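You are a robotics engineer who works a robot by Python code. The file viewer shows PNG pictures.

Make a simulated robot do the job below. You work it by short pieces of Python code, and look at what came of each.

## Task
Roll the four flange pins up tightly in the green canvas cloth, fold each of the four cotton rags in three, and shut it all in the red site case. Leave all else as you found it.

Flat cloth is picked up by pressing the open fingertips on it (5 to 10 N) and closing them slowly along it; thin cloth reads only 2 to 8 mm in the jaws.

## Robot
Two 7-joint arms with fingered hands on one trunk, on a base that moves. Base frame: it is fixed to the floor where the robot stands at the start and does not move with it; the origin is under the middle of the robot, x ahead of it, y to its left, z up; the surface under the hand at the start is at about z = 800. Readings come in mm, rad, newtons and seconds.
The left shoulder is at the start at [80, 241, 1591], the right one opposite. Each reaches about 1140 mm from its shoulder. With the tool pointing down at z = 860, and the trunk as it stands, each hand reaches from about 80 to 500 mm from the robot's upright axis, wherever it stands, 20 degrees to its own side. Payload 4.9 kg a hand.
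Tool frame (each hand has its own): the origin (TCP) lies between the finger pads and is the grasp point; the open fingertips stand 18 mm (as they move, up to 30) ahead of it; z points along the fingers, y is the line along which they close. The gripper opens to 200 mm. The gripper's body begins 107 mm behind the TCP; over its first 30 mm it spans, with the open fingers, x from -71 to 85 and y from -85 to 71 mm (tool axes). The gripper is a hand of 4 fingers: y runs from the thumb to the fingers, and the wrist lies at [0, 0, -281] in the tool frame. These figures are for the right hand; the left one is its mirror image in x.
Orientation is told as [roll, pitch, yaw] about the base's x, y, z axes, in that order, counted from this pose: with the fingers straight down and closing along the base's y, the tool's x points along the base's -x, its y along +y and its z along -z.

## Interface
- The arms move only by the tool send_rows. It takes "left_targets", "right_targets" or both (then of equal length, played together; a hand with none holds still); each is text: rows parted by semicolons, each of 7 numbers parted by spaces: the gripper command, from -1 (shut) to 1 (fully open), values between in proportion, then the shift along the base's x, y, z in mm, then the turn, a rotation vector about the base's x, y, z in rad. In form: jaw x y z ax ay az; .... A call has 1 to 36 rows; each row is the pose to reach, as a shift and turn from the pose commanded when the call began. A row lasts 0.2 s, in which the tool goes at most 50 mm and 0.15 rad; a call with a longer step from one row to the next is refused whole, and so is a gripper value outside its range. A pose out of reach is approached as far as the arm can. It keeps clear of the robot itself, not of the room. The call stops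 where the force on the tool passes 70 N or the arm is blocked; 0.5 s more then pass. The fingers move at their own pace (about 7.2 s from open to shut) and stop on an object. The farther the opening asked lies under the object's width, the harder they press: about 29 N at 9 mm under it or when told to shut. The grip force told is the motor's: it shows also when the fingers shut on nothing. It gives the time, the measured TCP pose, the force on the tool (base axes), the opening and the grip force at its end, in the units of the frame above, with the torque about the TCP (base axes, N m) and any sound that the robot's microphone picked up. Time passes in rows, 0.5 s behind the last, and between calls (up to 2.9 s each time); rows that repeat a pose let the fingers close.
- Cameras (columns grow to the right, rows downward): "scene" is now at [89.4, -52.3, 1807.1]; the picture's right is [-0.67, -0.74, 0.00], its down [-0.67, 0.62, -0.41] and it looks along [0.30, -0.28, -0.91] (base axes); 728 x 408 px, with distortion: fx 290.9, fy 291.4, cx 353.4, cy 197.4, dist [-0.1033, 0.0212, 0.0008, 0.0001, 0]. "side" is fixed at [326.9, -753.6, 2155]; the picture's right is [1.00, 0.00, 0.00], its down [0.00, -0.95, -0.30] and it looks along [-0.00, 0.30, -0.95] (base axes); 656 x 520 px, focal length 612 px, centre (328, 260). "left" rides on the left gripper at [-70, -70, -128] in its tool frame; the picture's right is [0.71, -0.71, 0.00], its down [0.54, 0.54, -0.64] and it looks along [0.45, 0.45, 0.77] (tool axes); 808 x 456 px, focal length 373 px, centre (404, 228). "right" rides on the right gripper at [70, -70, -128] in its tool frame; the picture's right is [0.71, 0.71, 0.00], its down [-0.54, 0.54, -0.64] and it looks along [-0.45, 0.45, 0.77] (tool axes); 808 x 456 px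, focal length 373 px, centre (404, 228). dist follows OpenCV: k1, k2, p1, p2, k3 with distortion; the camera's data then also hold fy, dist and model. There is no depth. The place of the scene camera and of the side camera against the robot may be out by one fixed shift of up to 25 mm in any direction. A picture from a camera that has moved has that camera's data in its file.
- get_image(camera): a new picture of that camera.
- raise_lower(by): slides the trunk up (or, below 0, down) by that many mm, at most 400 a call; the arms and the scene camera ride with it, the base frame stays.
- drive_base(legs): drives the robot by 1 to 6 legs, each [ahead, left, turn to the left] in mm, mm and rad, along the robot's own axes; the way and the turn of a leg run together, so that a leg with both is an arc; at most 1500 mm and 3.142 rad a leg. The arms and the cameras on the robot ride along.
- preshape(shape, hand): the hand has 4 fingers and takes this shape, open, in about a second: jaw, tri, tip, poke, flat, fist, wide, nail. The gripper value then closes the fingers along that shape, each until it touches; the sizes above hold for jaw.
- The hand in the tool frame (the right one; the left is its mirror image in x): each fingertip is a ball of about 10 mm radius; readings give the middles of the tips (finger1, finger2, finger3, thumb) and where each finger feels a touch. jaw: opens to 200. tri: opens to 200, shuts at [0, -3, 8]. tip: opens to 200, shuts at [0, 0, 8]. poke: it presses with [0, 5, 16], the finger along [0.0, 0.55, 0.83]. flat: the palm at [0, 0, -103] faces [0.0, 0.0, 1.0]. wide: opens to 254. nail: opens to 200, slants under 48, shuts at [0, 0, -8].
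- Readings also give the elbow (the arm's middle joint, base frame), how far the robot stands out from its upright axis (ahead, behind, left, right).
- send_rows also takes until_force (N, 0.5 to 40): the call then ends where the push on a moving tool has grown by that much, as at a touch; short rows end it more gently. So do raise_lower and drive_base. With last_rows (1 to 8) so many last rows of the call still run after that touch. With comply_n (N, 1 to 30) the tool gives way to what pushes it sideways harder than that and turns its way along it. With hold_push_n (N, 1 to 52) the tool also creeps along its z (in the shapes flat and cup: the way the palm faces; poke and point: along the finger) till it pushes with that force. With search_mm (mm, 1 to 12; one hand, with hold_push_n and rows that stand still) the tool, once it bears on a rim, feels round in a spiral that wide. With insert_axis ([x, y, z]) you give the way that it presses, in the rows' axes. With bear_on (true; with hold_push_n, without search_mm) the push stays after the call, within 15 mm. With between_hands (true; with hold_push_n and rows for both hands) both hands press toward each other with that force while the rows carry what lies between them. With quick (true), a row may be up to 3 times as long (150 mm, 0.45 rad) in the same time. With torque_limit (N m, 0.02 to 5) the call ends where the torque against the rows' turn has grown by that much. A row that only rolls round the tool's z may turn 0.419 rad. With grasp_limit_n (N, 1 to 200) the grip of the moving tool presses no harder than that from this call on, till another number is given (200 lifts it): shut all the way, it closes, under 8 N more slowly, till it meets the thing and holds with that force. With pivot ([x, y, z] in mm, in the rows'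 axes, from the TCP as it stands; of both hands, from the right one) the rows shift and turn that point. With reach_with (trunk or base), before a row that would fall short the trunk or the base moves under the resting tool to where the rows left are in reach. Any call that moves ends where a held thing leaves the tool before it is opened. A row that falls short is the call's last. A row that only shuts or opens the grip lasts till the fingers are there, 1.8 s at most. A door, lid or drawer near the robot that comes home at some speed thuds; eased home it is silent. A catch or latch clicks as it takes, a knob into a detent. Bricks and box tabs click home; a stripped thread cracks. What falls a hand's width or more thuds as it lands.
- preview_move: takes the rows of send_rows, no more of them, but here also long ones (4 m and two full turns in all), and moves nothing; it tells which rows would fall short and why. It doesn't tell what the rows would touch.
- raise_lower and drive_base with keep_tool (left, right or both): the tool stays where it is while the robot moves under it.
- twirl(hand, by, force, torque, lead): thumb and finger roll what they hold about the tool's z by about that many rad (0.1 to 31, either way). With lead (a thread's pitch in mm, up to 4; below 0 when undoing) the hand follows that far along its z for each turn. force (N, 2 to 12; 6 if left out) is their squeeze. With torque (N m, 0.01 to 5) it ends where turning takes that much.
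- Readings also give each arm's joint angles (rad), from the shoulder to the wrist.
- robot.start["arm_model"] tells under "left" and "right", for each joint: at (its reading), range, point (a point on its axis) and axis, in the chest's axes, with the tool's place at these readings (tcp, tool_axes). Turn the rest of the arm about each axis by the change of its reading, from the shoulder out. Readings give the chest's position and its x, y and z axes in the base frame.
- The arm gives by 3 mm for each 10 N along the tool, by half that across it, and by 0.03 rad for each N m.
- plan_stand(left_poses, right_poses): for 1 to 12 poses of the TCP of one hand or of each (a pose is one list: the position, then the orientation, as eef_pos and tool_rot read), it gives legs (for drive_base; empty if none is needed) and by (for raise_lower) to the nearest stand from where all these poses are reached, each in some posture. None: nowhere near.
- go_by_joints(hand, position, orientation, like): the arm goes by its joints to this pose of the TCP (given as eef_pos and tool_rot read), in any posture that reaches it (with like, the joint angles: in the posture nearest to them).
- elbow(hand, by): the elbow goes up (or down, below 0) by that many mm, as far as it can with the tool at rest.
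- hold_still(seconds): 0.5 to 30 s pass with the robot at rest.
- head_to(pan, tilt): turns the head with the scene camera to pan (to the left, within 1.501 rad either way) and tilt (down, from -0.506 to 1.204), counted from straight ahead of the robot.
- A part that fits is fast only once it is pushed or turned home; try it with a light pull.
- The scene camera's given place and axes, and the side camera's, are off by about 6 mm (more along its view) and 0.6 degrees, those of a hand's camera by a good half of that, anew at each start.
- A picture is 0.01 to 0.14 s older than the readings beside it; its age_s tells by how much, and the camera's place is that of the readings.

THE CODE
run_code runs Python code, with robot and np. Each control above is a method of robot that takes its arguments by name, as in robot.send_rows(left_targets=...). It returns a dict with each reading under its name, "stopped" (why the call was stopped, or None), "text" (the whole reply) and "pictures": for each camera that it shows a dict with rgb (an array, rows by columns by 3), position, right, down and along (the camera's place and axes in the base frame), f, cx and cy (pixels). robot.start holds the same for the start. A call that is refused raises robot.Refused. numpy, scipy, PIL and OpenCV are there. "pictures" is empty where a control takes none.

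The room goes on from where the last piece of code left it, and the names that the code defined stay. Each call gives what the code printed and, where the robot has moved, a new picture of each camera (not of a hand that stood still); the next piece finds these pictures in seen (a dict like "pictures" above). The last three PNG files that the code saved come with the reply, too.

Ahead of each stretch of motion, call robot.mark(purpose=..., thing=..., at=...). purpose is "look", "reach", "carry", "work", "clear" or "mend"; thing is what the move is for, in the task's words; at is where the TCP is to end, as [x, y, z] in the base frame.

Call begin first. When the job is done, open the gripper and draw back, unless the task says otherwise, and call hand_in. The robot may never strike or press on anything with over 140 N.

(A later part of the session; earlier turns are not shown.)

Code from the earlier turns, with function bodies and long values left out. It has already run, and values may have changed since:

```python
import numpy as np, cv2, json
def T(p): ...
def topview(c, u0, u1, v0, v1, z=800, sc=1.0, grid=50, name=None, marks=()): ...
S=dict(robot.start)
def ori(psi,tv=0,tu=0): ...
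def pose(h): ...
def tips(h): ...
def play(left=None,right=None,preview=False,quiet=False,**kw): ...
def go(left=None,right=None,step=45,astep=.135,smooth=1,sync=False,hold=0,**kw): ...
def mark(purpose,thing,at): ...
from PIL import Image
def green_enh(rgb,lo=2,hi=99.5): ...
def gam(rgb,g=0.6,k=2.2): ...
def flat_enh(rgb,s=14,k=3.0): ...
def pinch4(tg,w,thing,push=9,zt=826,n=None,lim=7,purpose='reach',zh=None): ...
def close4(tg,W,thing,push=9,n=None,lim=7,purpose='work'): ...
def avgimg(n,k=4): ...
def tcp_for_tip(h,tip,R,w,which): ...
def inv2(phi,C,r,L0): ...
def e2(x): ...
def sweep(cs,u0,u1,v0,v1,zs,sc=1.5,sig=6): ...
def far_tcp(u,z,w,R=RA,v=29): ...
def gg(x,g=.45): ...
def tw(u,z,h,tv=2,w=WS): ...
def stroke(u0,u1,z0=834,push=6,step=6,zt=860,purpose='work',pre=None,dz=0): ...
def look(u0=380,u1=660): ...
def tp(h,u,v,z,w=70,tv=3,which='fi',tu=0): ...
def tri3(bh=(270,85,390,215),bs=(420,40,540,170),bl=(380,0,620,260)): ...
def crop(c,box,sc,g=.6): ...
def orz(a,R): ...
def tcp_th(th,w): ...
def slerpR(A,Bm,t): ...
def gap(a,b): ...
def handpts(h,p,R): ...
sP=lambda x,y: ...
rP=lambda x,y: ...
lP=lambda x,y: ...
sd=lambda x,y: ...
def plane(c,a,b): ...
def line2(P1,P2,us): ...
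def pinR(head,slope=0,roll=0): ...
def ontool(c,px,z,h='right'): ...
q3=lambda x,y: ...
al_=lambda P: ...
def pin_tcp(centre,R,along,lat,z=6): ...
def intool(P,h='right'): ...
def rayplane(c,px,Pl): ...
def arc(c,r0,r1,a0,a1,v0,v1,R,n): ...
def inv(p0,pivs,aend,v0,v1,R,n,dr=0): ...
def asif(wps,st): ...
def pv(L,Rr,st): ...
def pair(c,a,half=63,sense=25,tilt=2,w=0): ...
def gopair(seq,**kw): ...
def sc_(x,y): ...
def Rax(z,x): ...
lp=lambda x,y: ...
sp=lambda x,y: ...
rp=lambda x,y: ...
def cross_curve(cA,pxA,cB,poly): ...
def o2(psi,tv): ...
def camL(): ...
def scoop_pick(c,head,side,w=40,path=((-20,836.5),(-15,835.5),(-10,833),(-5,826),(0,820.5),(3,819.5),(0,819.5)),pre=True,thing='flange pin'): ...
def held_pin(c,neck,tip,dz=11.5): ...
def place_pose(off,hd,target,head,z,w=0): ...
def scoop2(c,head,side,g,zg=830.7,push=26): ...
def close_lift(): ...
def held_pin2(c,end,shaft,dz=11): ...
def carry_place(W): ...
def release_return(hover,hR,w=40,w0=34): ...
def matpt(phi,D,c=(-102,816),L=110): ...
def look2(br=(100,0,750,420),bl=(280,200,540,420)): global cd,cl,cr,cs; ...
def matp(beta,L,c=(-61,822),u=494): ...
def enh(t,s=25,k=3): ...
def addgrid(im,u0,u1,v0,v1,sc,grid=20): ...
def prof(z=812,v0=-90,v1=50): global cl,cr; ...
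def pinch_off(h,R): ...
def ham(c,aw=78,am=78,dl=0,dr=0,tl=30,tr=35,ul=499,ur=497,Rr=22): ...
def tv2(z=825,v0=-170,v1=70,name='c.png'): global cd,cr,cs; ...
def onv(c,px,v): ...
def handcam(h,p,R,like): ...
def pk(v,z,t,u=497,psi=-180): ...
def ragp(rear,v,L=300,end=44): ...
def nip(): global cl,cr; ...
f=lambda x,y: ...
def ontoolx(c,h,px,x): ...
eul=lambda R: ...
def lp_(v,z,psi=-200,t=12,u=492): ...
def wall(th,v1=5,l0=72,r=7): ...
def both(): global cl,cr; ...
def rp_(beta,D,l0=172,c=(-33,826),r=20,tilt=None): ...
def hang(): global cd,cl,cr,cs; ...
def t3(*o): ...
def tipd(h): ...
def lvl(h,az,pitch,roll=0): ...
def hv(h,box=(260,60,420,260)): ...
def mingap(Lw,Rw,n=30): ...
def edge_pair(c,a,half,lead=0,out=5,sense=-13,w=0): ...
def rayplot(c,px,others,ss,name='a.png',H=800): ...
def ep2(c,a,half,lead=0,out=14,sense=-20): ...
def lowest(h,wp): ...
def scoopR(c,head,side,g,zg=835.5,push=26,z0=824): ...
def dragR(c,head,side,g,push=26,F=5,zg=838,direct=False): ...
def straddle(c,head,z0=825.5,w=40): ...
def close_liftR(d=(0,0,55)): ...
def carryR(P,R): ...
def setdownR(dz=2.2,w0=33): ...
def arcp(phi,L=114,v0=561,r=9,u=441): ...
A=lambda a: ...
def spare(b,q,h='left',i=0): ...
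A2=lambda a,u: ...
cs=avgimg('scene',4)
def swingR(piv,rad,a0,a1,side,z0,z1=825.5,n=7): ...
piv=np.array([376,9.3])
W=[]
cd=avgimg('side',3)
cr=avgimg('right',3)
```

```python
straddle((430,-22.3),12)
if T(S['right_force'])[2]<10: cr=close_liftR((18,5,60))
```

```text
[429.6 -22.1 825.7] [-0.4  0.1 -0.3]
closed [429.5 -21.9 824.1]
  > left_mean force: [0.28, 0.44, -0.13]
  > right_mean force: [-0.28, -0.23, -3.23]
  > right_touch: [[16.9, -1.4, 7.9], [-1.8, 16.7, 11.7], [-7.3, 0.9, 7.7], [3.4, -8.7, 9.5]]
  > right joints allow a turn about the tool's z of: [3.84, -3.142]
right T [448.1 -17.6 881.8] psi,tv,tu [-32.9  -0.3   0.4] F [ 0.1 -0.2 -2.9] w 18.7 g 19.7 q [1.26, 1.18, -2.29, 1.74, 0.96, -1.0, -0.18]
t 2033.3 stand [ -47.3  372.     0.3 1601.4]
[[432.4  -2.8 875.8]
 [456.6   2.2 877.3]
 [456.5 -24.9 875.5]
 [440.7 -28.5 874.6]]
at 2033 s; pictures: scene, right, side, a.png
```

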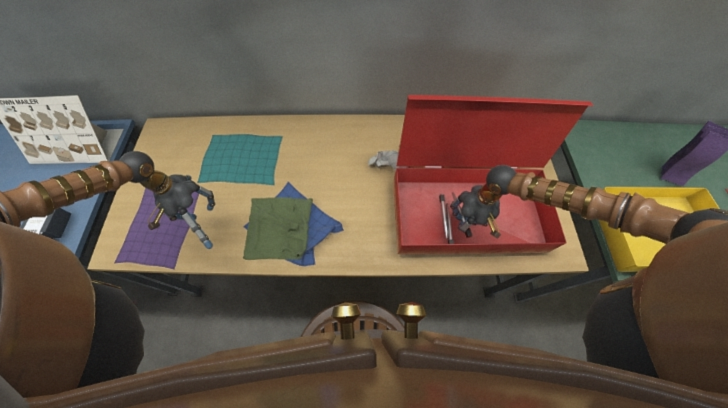

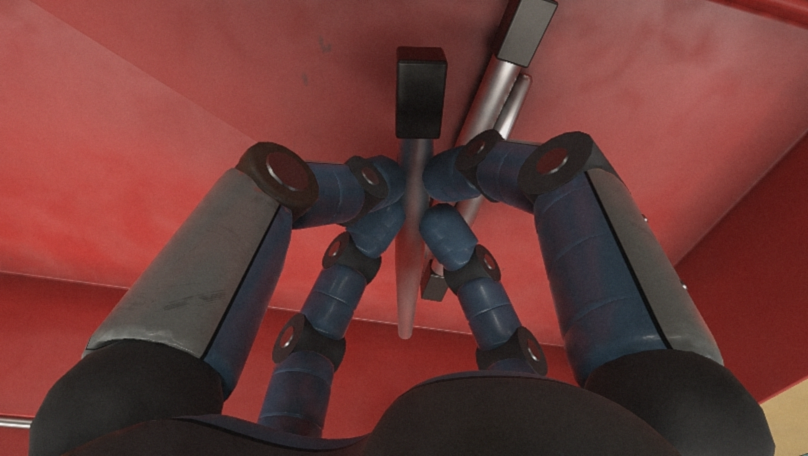

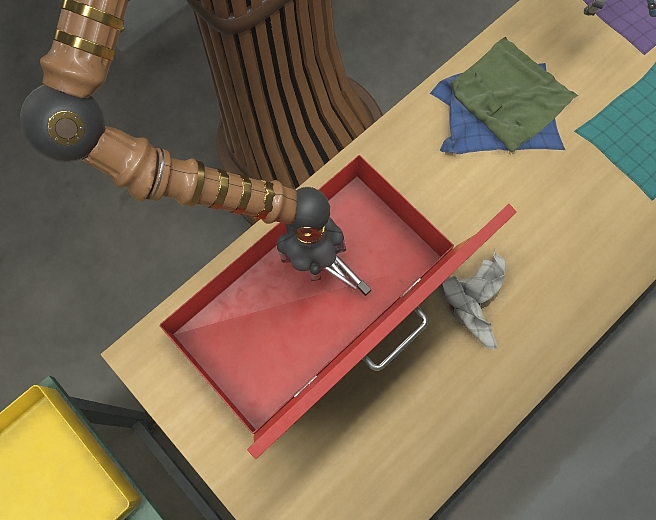

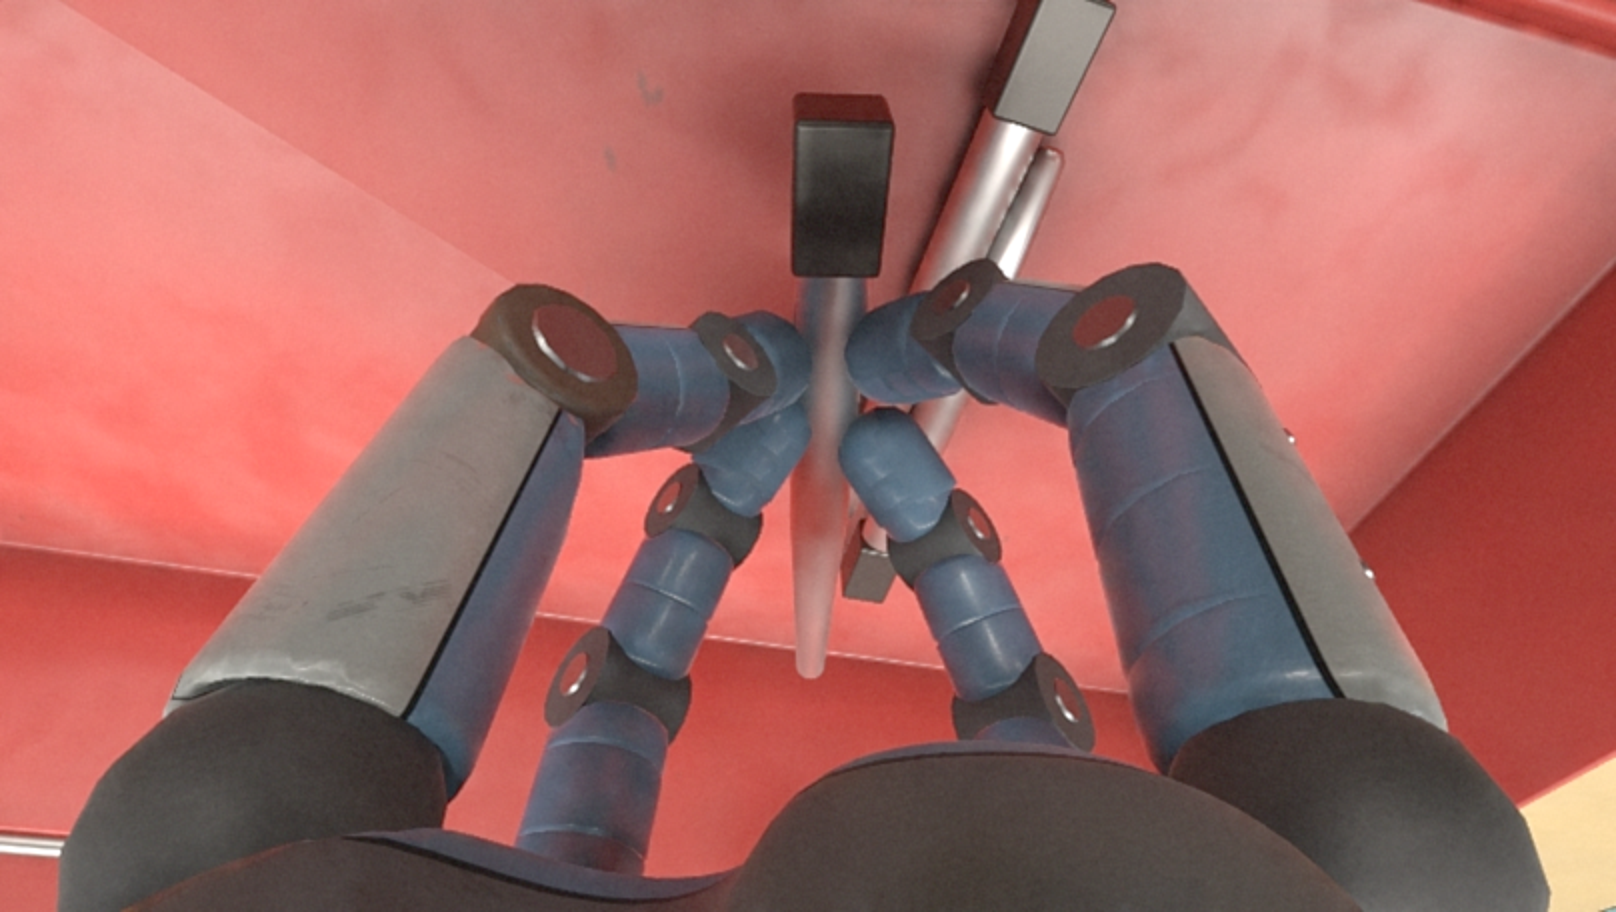

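```python
cr=carryR((423.5,594,827),ori(-44.5))
```

```text
> right_touch: [[16.3, 2.4, 13.2], [1.2, 17.4, 14.6], -, [0.8, -6.2, 7.4]]
  > right joints allow a turn about the tool's z of: [2.618, -3.84]
right T [423.4 593.7 827. ] psi,tv,tu [-44.5   0.1  -0.1] F [-0.2  0.2 -2.2] w 17.2 g 19.8 q [-0.15, 0.74, -1.56, 1.11, 0.79, -1.24, 0.61]
t 2041.3 stand [ -47.3  372.     0.3 1601.3]
at 2041 s; pictures: scene, right, side, a.png
```

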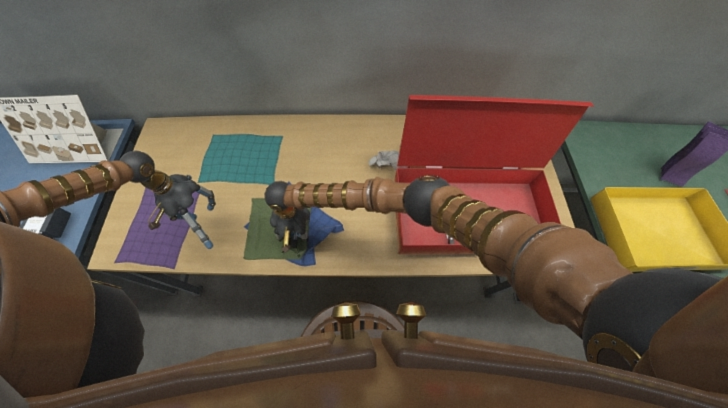

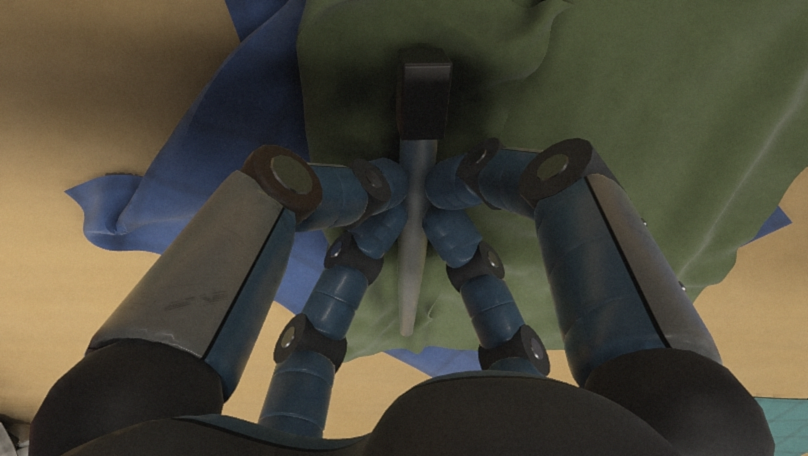

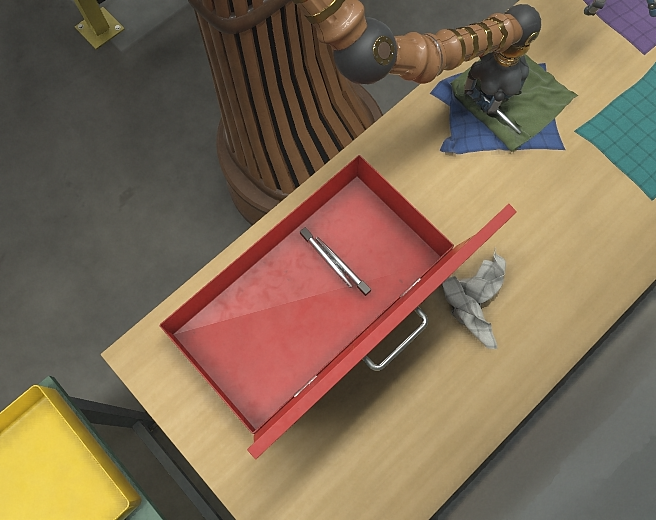

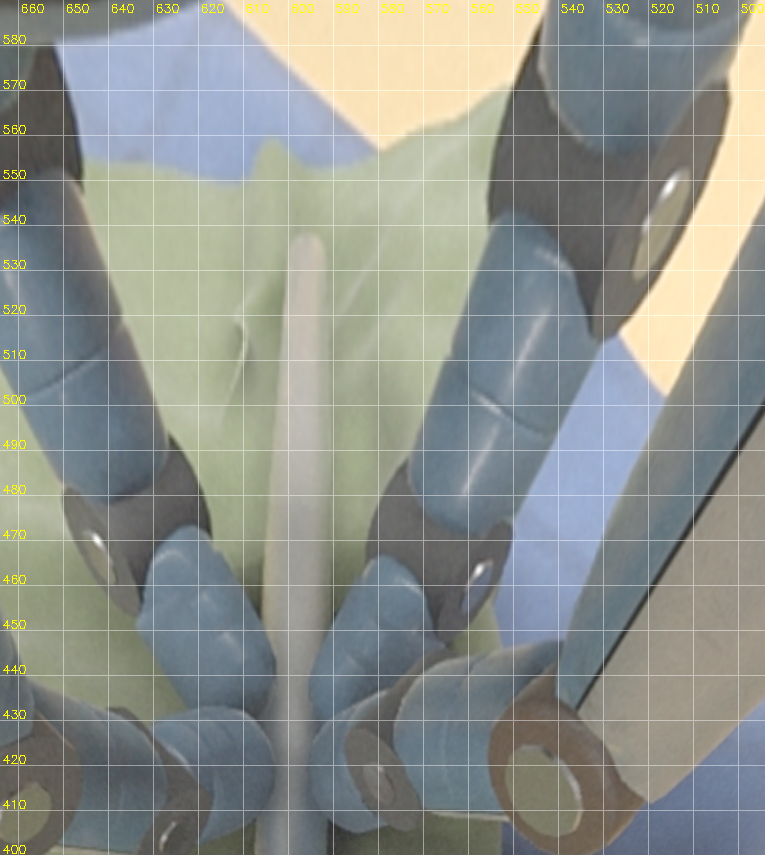

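```python
p,R=pose('right');p=T(p)+[0,-2.5,-2.8];mark('carry','flange pin',p)
play(right=[(p,R,0)]*2,quiet=True);print('down',T(S['right_force']))
mark('clear','flange pin',p+[0,0,60]);play(right=[(p+[0,1.5,0],R,31)]*3,quiet=True)
go(right=[(p+[0,2,25],R,31),(p+[0,-20,70],R,30)],step=25,smooth=0,quiet=True)
cr=avgimg('right',2);Image.fromarray(gg(topview(cr,330,590,520,680,z=812,sc=3.8,grid=10),.55)).save('b.png')
mark('reach','flange pin',[565,0,850])
go(right=[((470,330,965),ori(-45),22),((500,150,965),ori(-45),14),((548,15,915),ori(-45),13),((562,-2,856),ori(-45),13)],step=36,smooth=1)
cr=avgimg('right',3);Image.fromarray(gg(topview(cr,490,640,-40,80,z=813,sc=5,grid=10,marks=tips('right')[:,:2]),.55)).save('a.png')
```

```text
down [-0.1  0.8 -2.2]
STOPPED: stopped in row 3 (right hand): the held thing left the tool; the commanded pose is now the measured one
  > right joints allow a turn about the tool's z of: [3.84, -2.967]
right T [562.1  -2.2 855.7] psi,tv,tu [-44.9   0.2  -0. ] F [-0.1  0.5 -0.7] w 12.6 g 0.1 q [1.08, 1.0, -2.01, 1.4, 1.01, -1.11, -0.2]
t 2049.6 stand [ -47.3  372.     0.3 1600. ]
at 2050 s; pictures: scene, right, side, b.png, a.png
```

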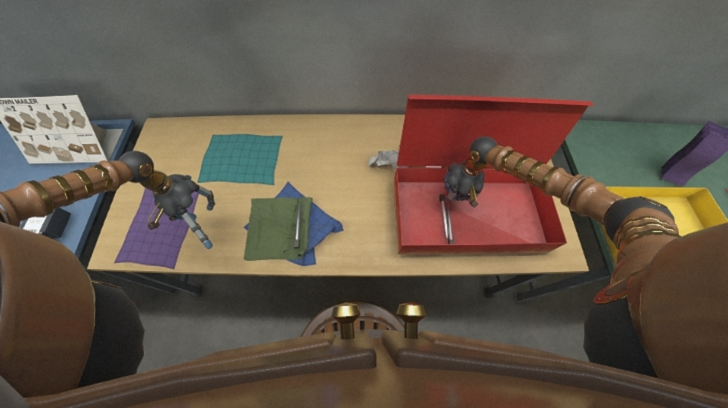

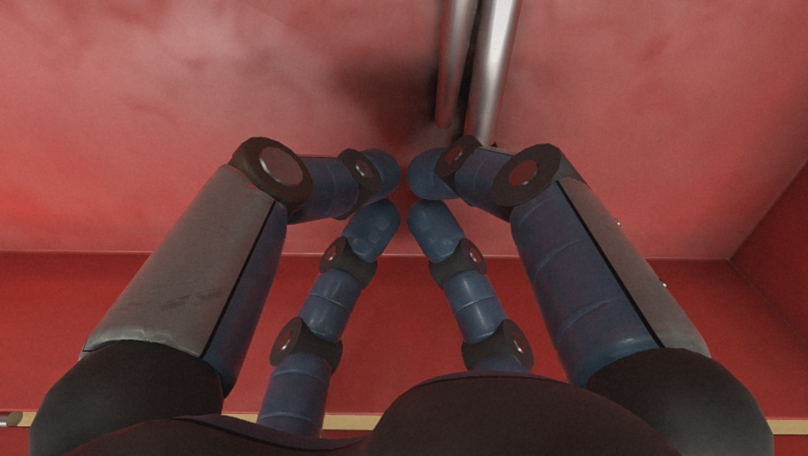

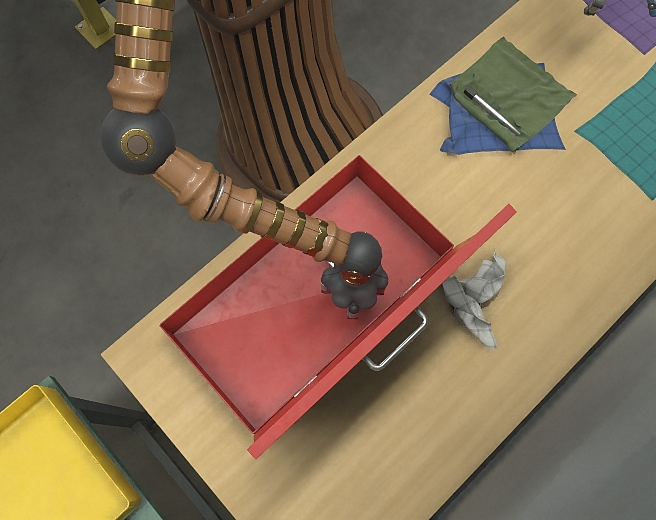

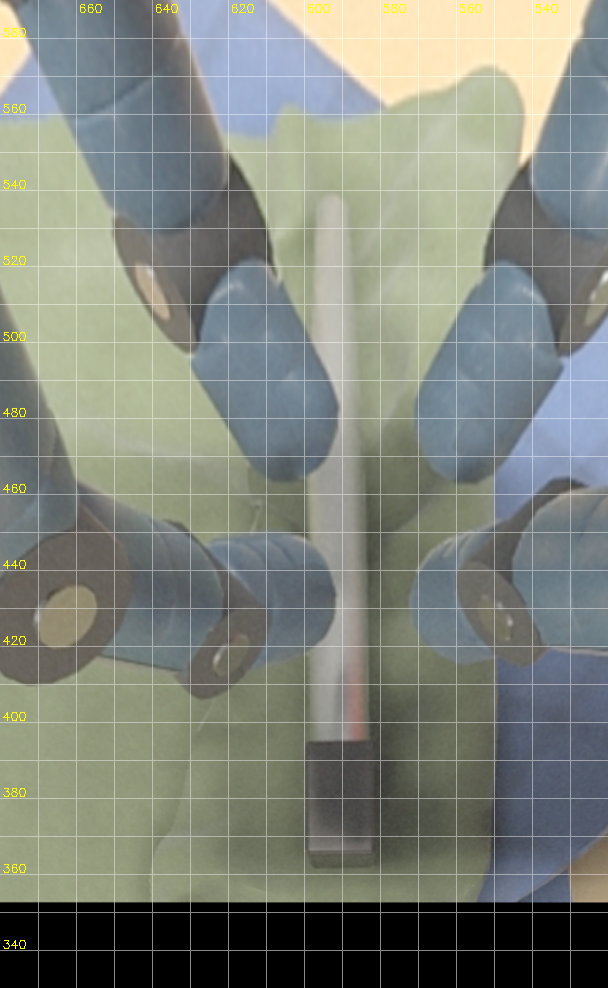

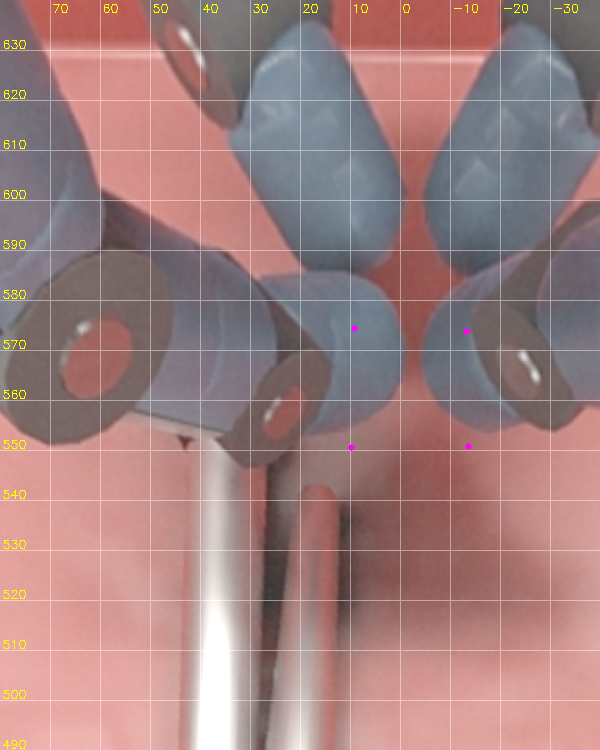

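```python
mark('work','flange pin',[563,50,826])
go(right=[((565,-2,840),ori(-45),13),((565,0,826.5),ori(-45),13),((565,25,826.3),ori(-42),13),((562,50,826.3),ori(-34),13),((562,46,830),ori(-34),13),((556,52,850),ori(-33),20),((508,66,850),ori(-31),40)],step=9,smooth=0,quiet=True,hold=1)
cr=avgimg('right',3);Image.fromarray(gg(topview(cr,440,620,0,130,z=813,sc=5,grid=10,marks=tips('right')[:,:2]),.55)).save('a.png')
```

```text
at 2054 s; pictures: scene, right, side, a.png
```

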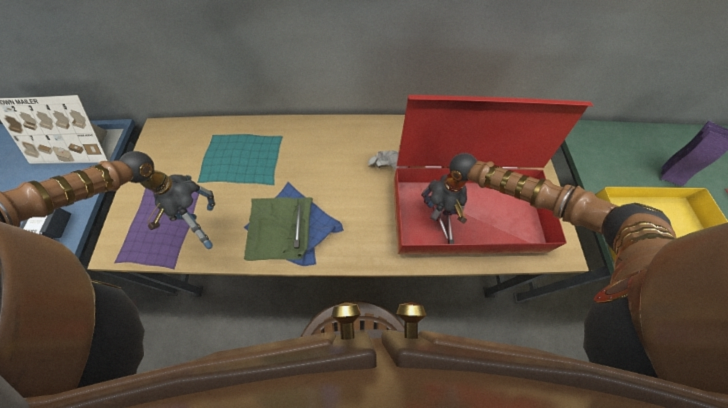

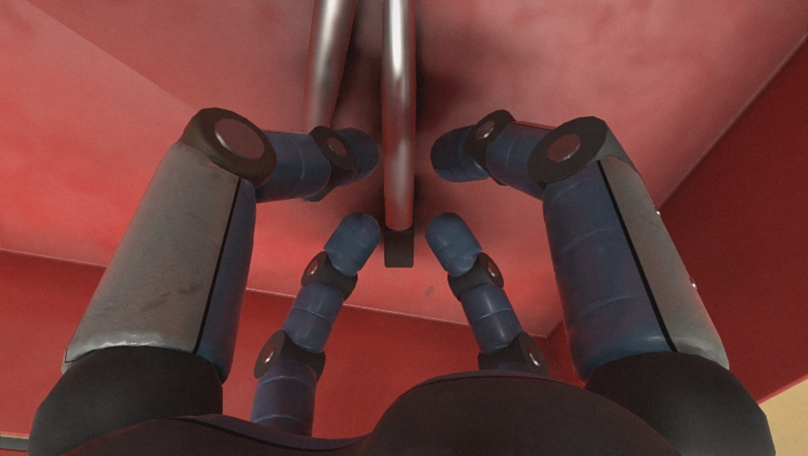

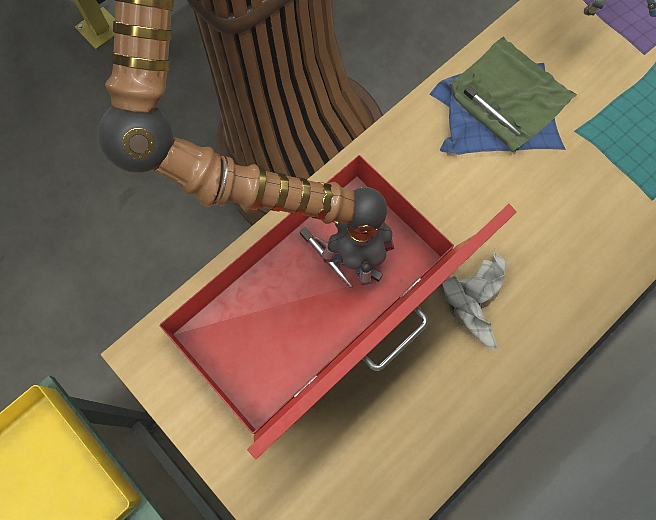

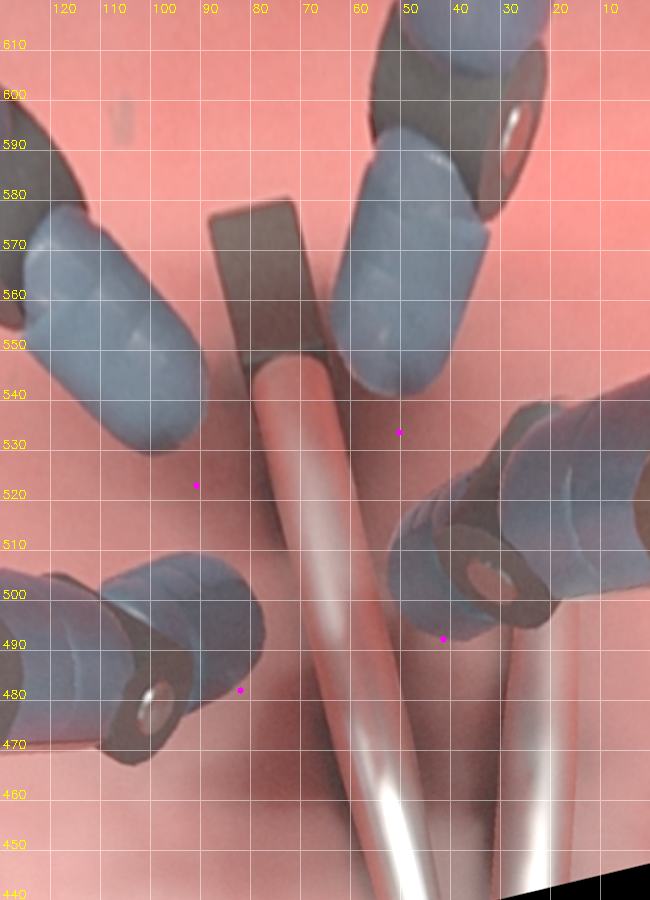

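```python
tv2(z=815,v0=-60,v1=160,name='c.png')
Image.fromarray(cd['rgb']).resize((1312,1040),Image.BICUBIC).save('a.png')
Image.fromarray(cs['rgb']).resize((1456,816),Image.BICUBIC).save('b.png')
print(T(pose('right')[0]),T(pose('left')[0]))
```

```text
[411.  44. 978.]
[507.6  66.7 849.8] [439.9 899.6 959.1]
at 2054 s; pictures: c.png, a.png, b.png
```

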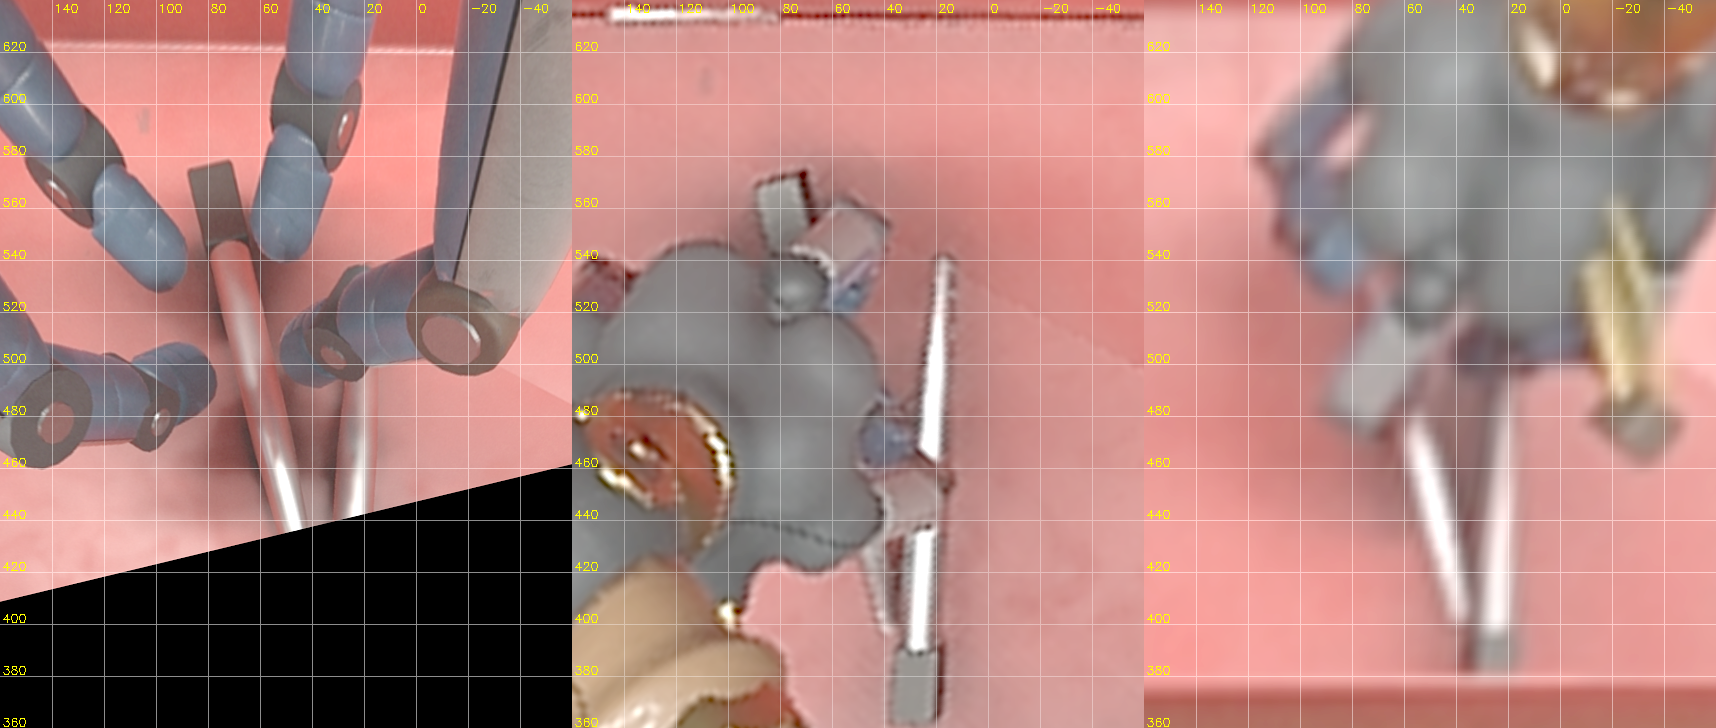

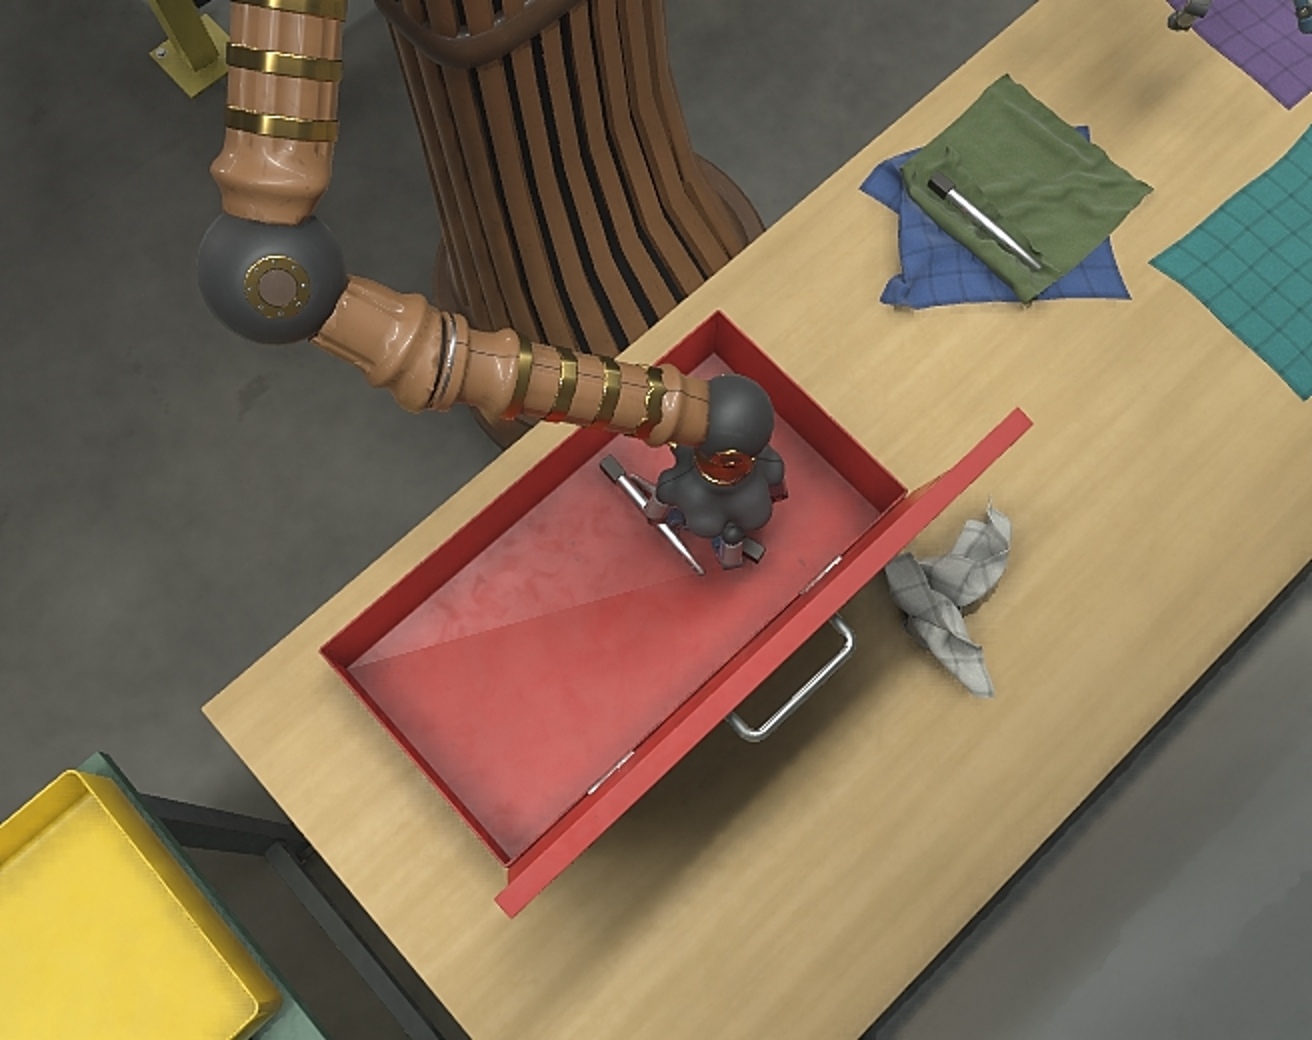

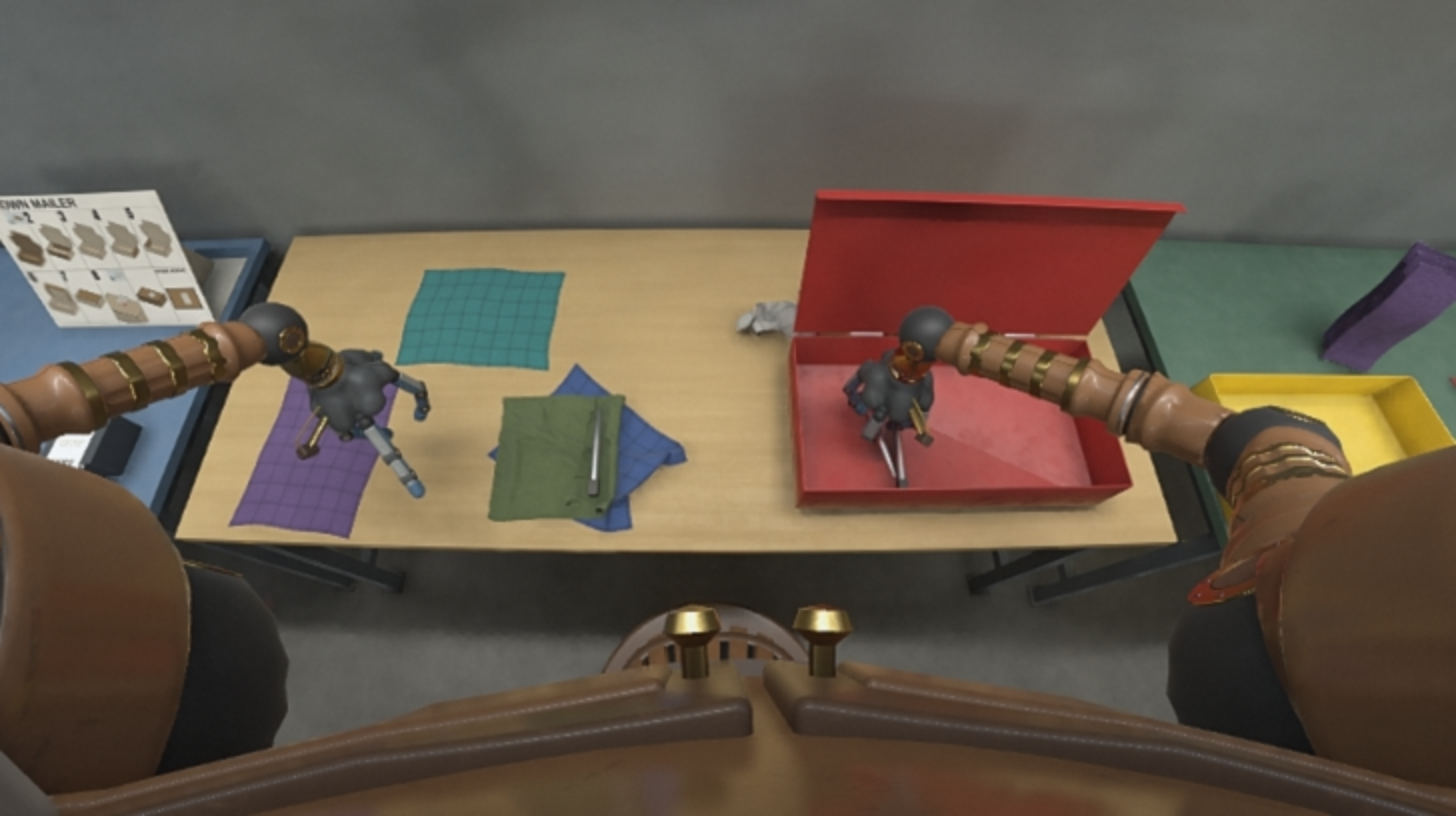

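```python
straddle((505,63),13)
c=close_liftR((-10,5,55))
```

```text
[505.5  62.5 825.5] [-0.5 -0.7 -0.5]
closed [505.3  62.8 825.7]
  > left_mean force: [-0.91, 1.45, -1.89]
  > right_mean force: [-0.26, 0.46, -3.25]
  > right_touch: [[12.9, -1.1, 14.0], [-1.0, 11.7, 12.7], [-12.7, 1.8, 15.5], [3.5, -11.2, 10.5]]
  > right joints allow a turn about the tool's z of: [4.014, -3.142]
right T [495.7  67.6 878.5] psi,tv,tu [-31.9  -0.1  -0.1] F [-0.4  0.3 -2.4] w 21.2 g 20.1 q [1.14, 1.02, -2.13, 1.68, 0.9, -1.16, -0.16]
t 2060.0 stand [ -47.3  372.     0.3 1600.2]
[[483.6  78.1 871.9]
 [501.5  82.1 872. ]
 [507.2  56.9 873.1]
 [487.5  54.  871.9]]
at 2060 s; pictures: scene, right, side, a.png
```

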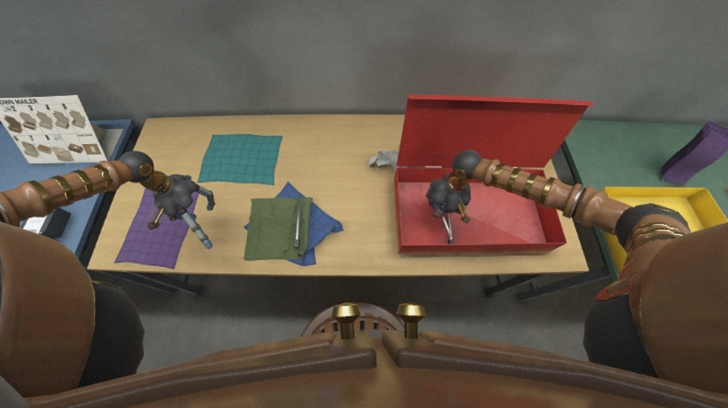

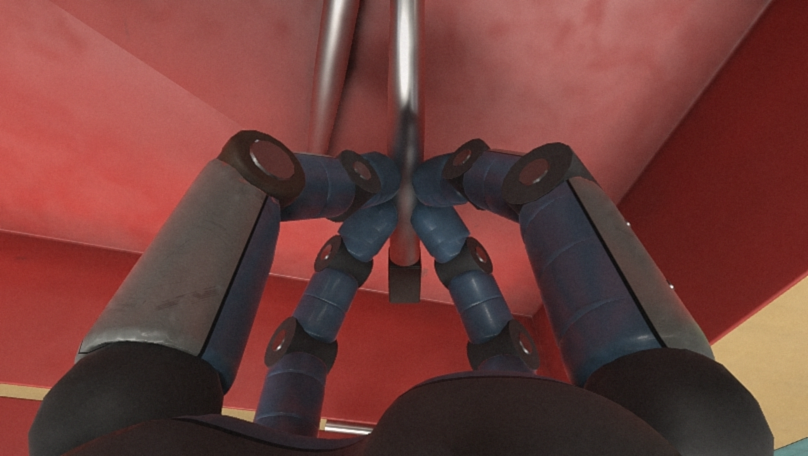

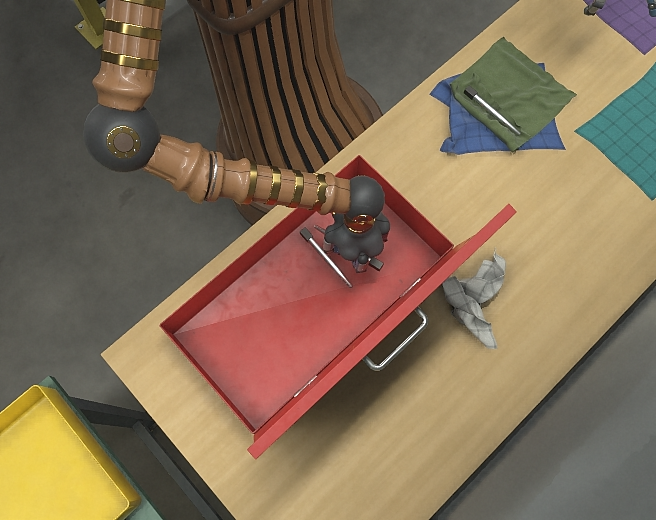

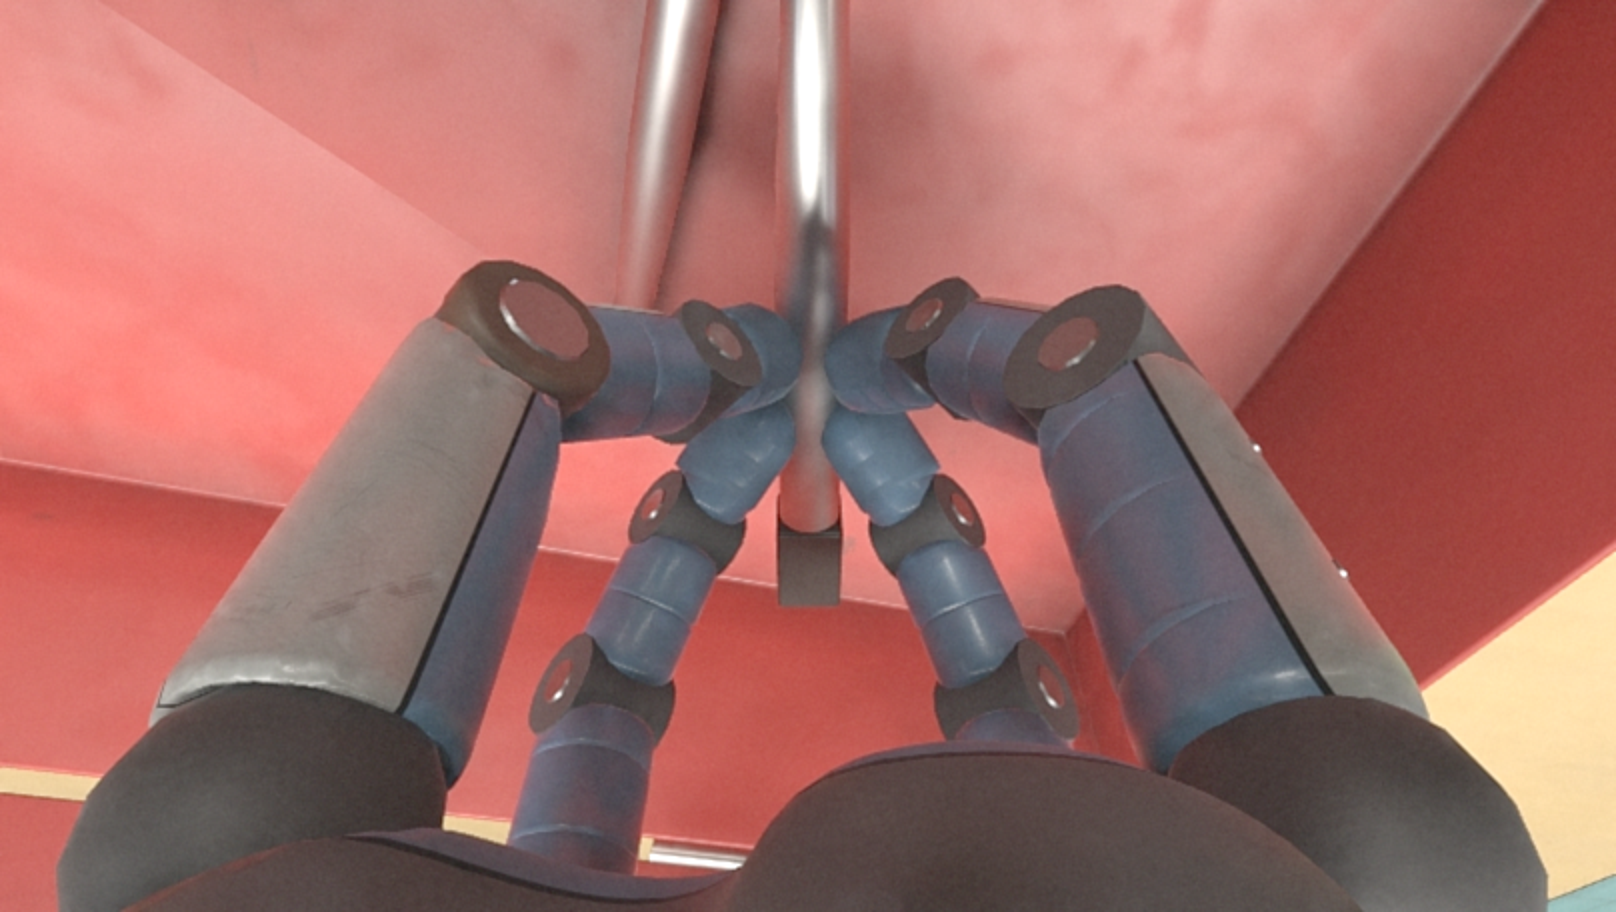

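```python
c=carryR((470,626,827),ori(-45))
```

```text
> right_touch: [[11.8, 3.6, 12.6], [0.4, 11.3, 11.0], [-9.8, -0.8, 13.7], [2.1, -11.0, 10.7]]
  > right joints allow a turn about the tool's z of: [2.618, -3.491]
right T [469.3 626.6 826.9] psi,tv,tu [-45.    0.3   0. ] F [ 0.6  0.7 -2.9] w 19.3 g 19.7 q [-0.33, 0.81, -1.44, 0.85, 0.89, -1.17, 0.49]
t 2068.1 stand [ -47.3  372.     0.3 1600.7]
at 2068 s; pictures: scene, right, side, a.png
```

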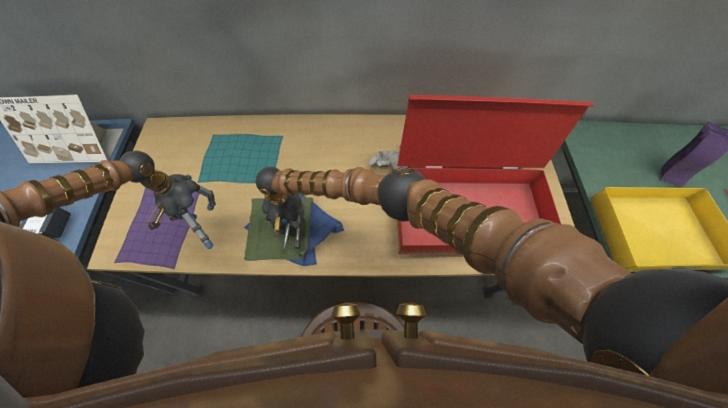

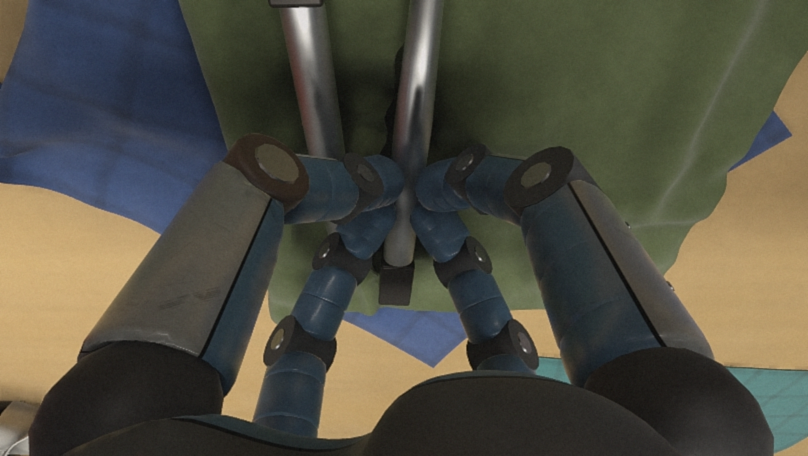

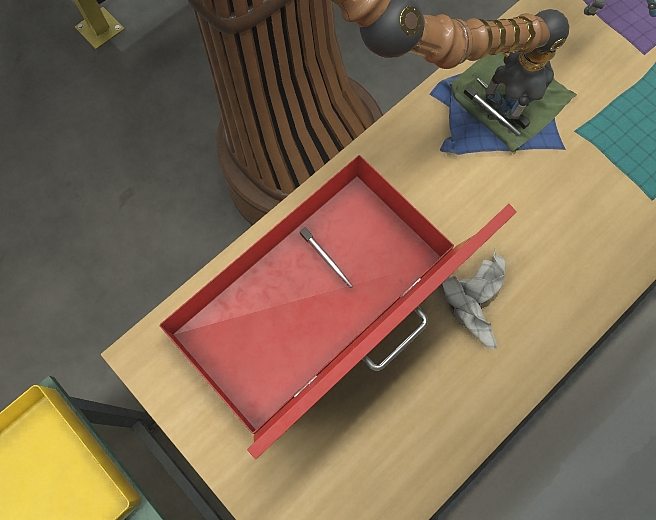

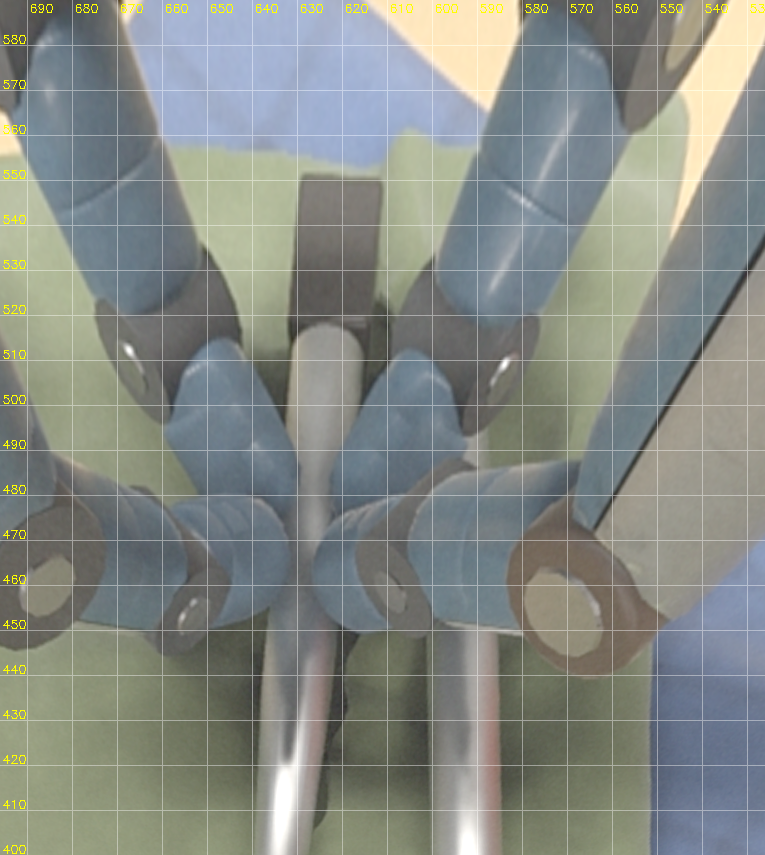

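```python
p,R=pose('right');p=T(p);R=ori(-41);P=np.array([469.5,626,824.3]);mark('carry','flange pin',P)
play(right=[(P+[0,0,1.5],R,0),(P,R,0),(P,R,0)],quiet=True);print('down',T(S['right_force']))
mark('clear','flange pin',P+[0,0,60])
play(right=[(P,R,33)]*3,quiet=True)
Rc=ori(-49)
go(right=[(P+[0,0,30],R,33),(P+[0,-10,60],R,36)],step=20,smooth=0,quiet=True)
mark('reach','flange pin',(433,23,850))
go(right=[((460,480,945),R,40),((445,230,968),Rc,40),((437,70,945),Rc,40),((433,25,890),Rc,40),((433,23,850),Rc,40)],step=40,smooth=2,hold=1)
cr=avgimg('right',3);cd=avgimg('side',4);cs=avgimg('scene',4)
Image.fromarray(np.hstack([gg(topview(cr,350,560,-50,100,z=814,sc=4,grid=10),.55),gg(topview(cd,350,560,-50,100,z=814,sc=4,grid=10),.55)])).save('a.png')
Image.fromarray(np.hstack([gg(topview(c_,290,660,400,820,z=810,sc=2.2,grid=20),.6) for c_ in (cd,cs)])).save('b.png')
```

```text
down [ 0.5 -1.1  0.1]
  > right joints allow a turn about the tool's z of: [3.491, -3.491]
right T [433.2  23.  850.4] psi,tv,tu [-49.1   0.2  -0.1] F [-0.5  0.8 -0.5] w 38.4 g 0.1 q [1.33, 0.99, -2.24, 1.72, 0.82, -1.13, 0.07]
t 2076.5 stand [ -47.3  372.     0.3 1600.2]
at 2077 s; pictures: scene, right, side, a.png, b.png
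```

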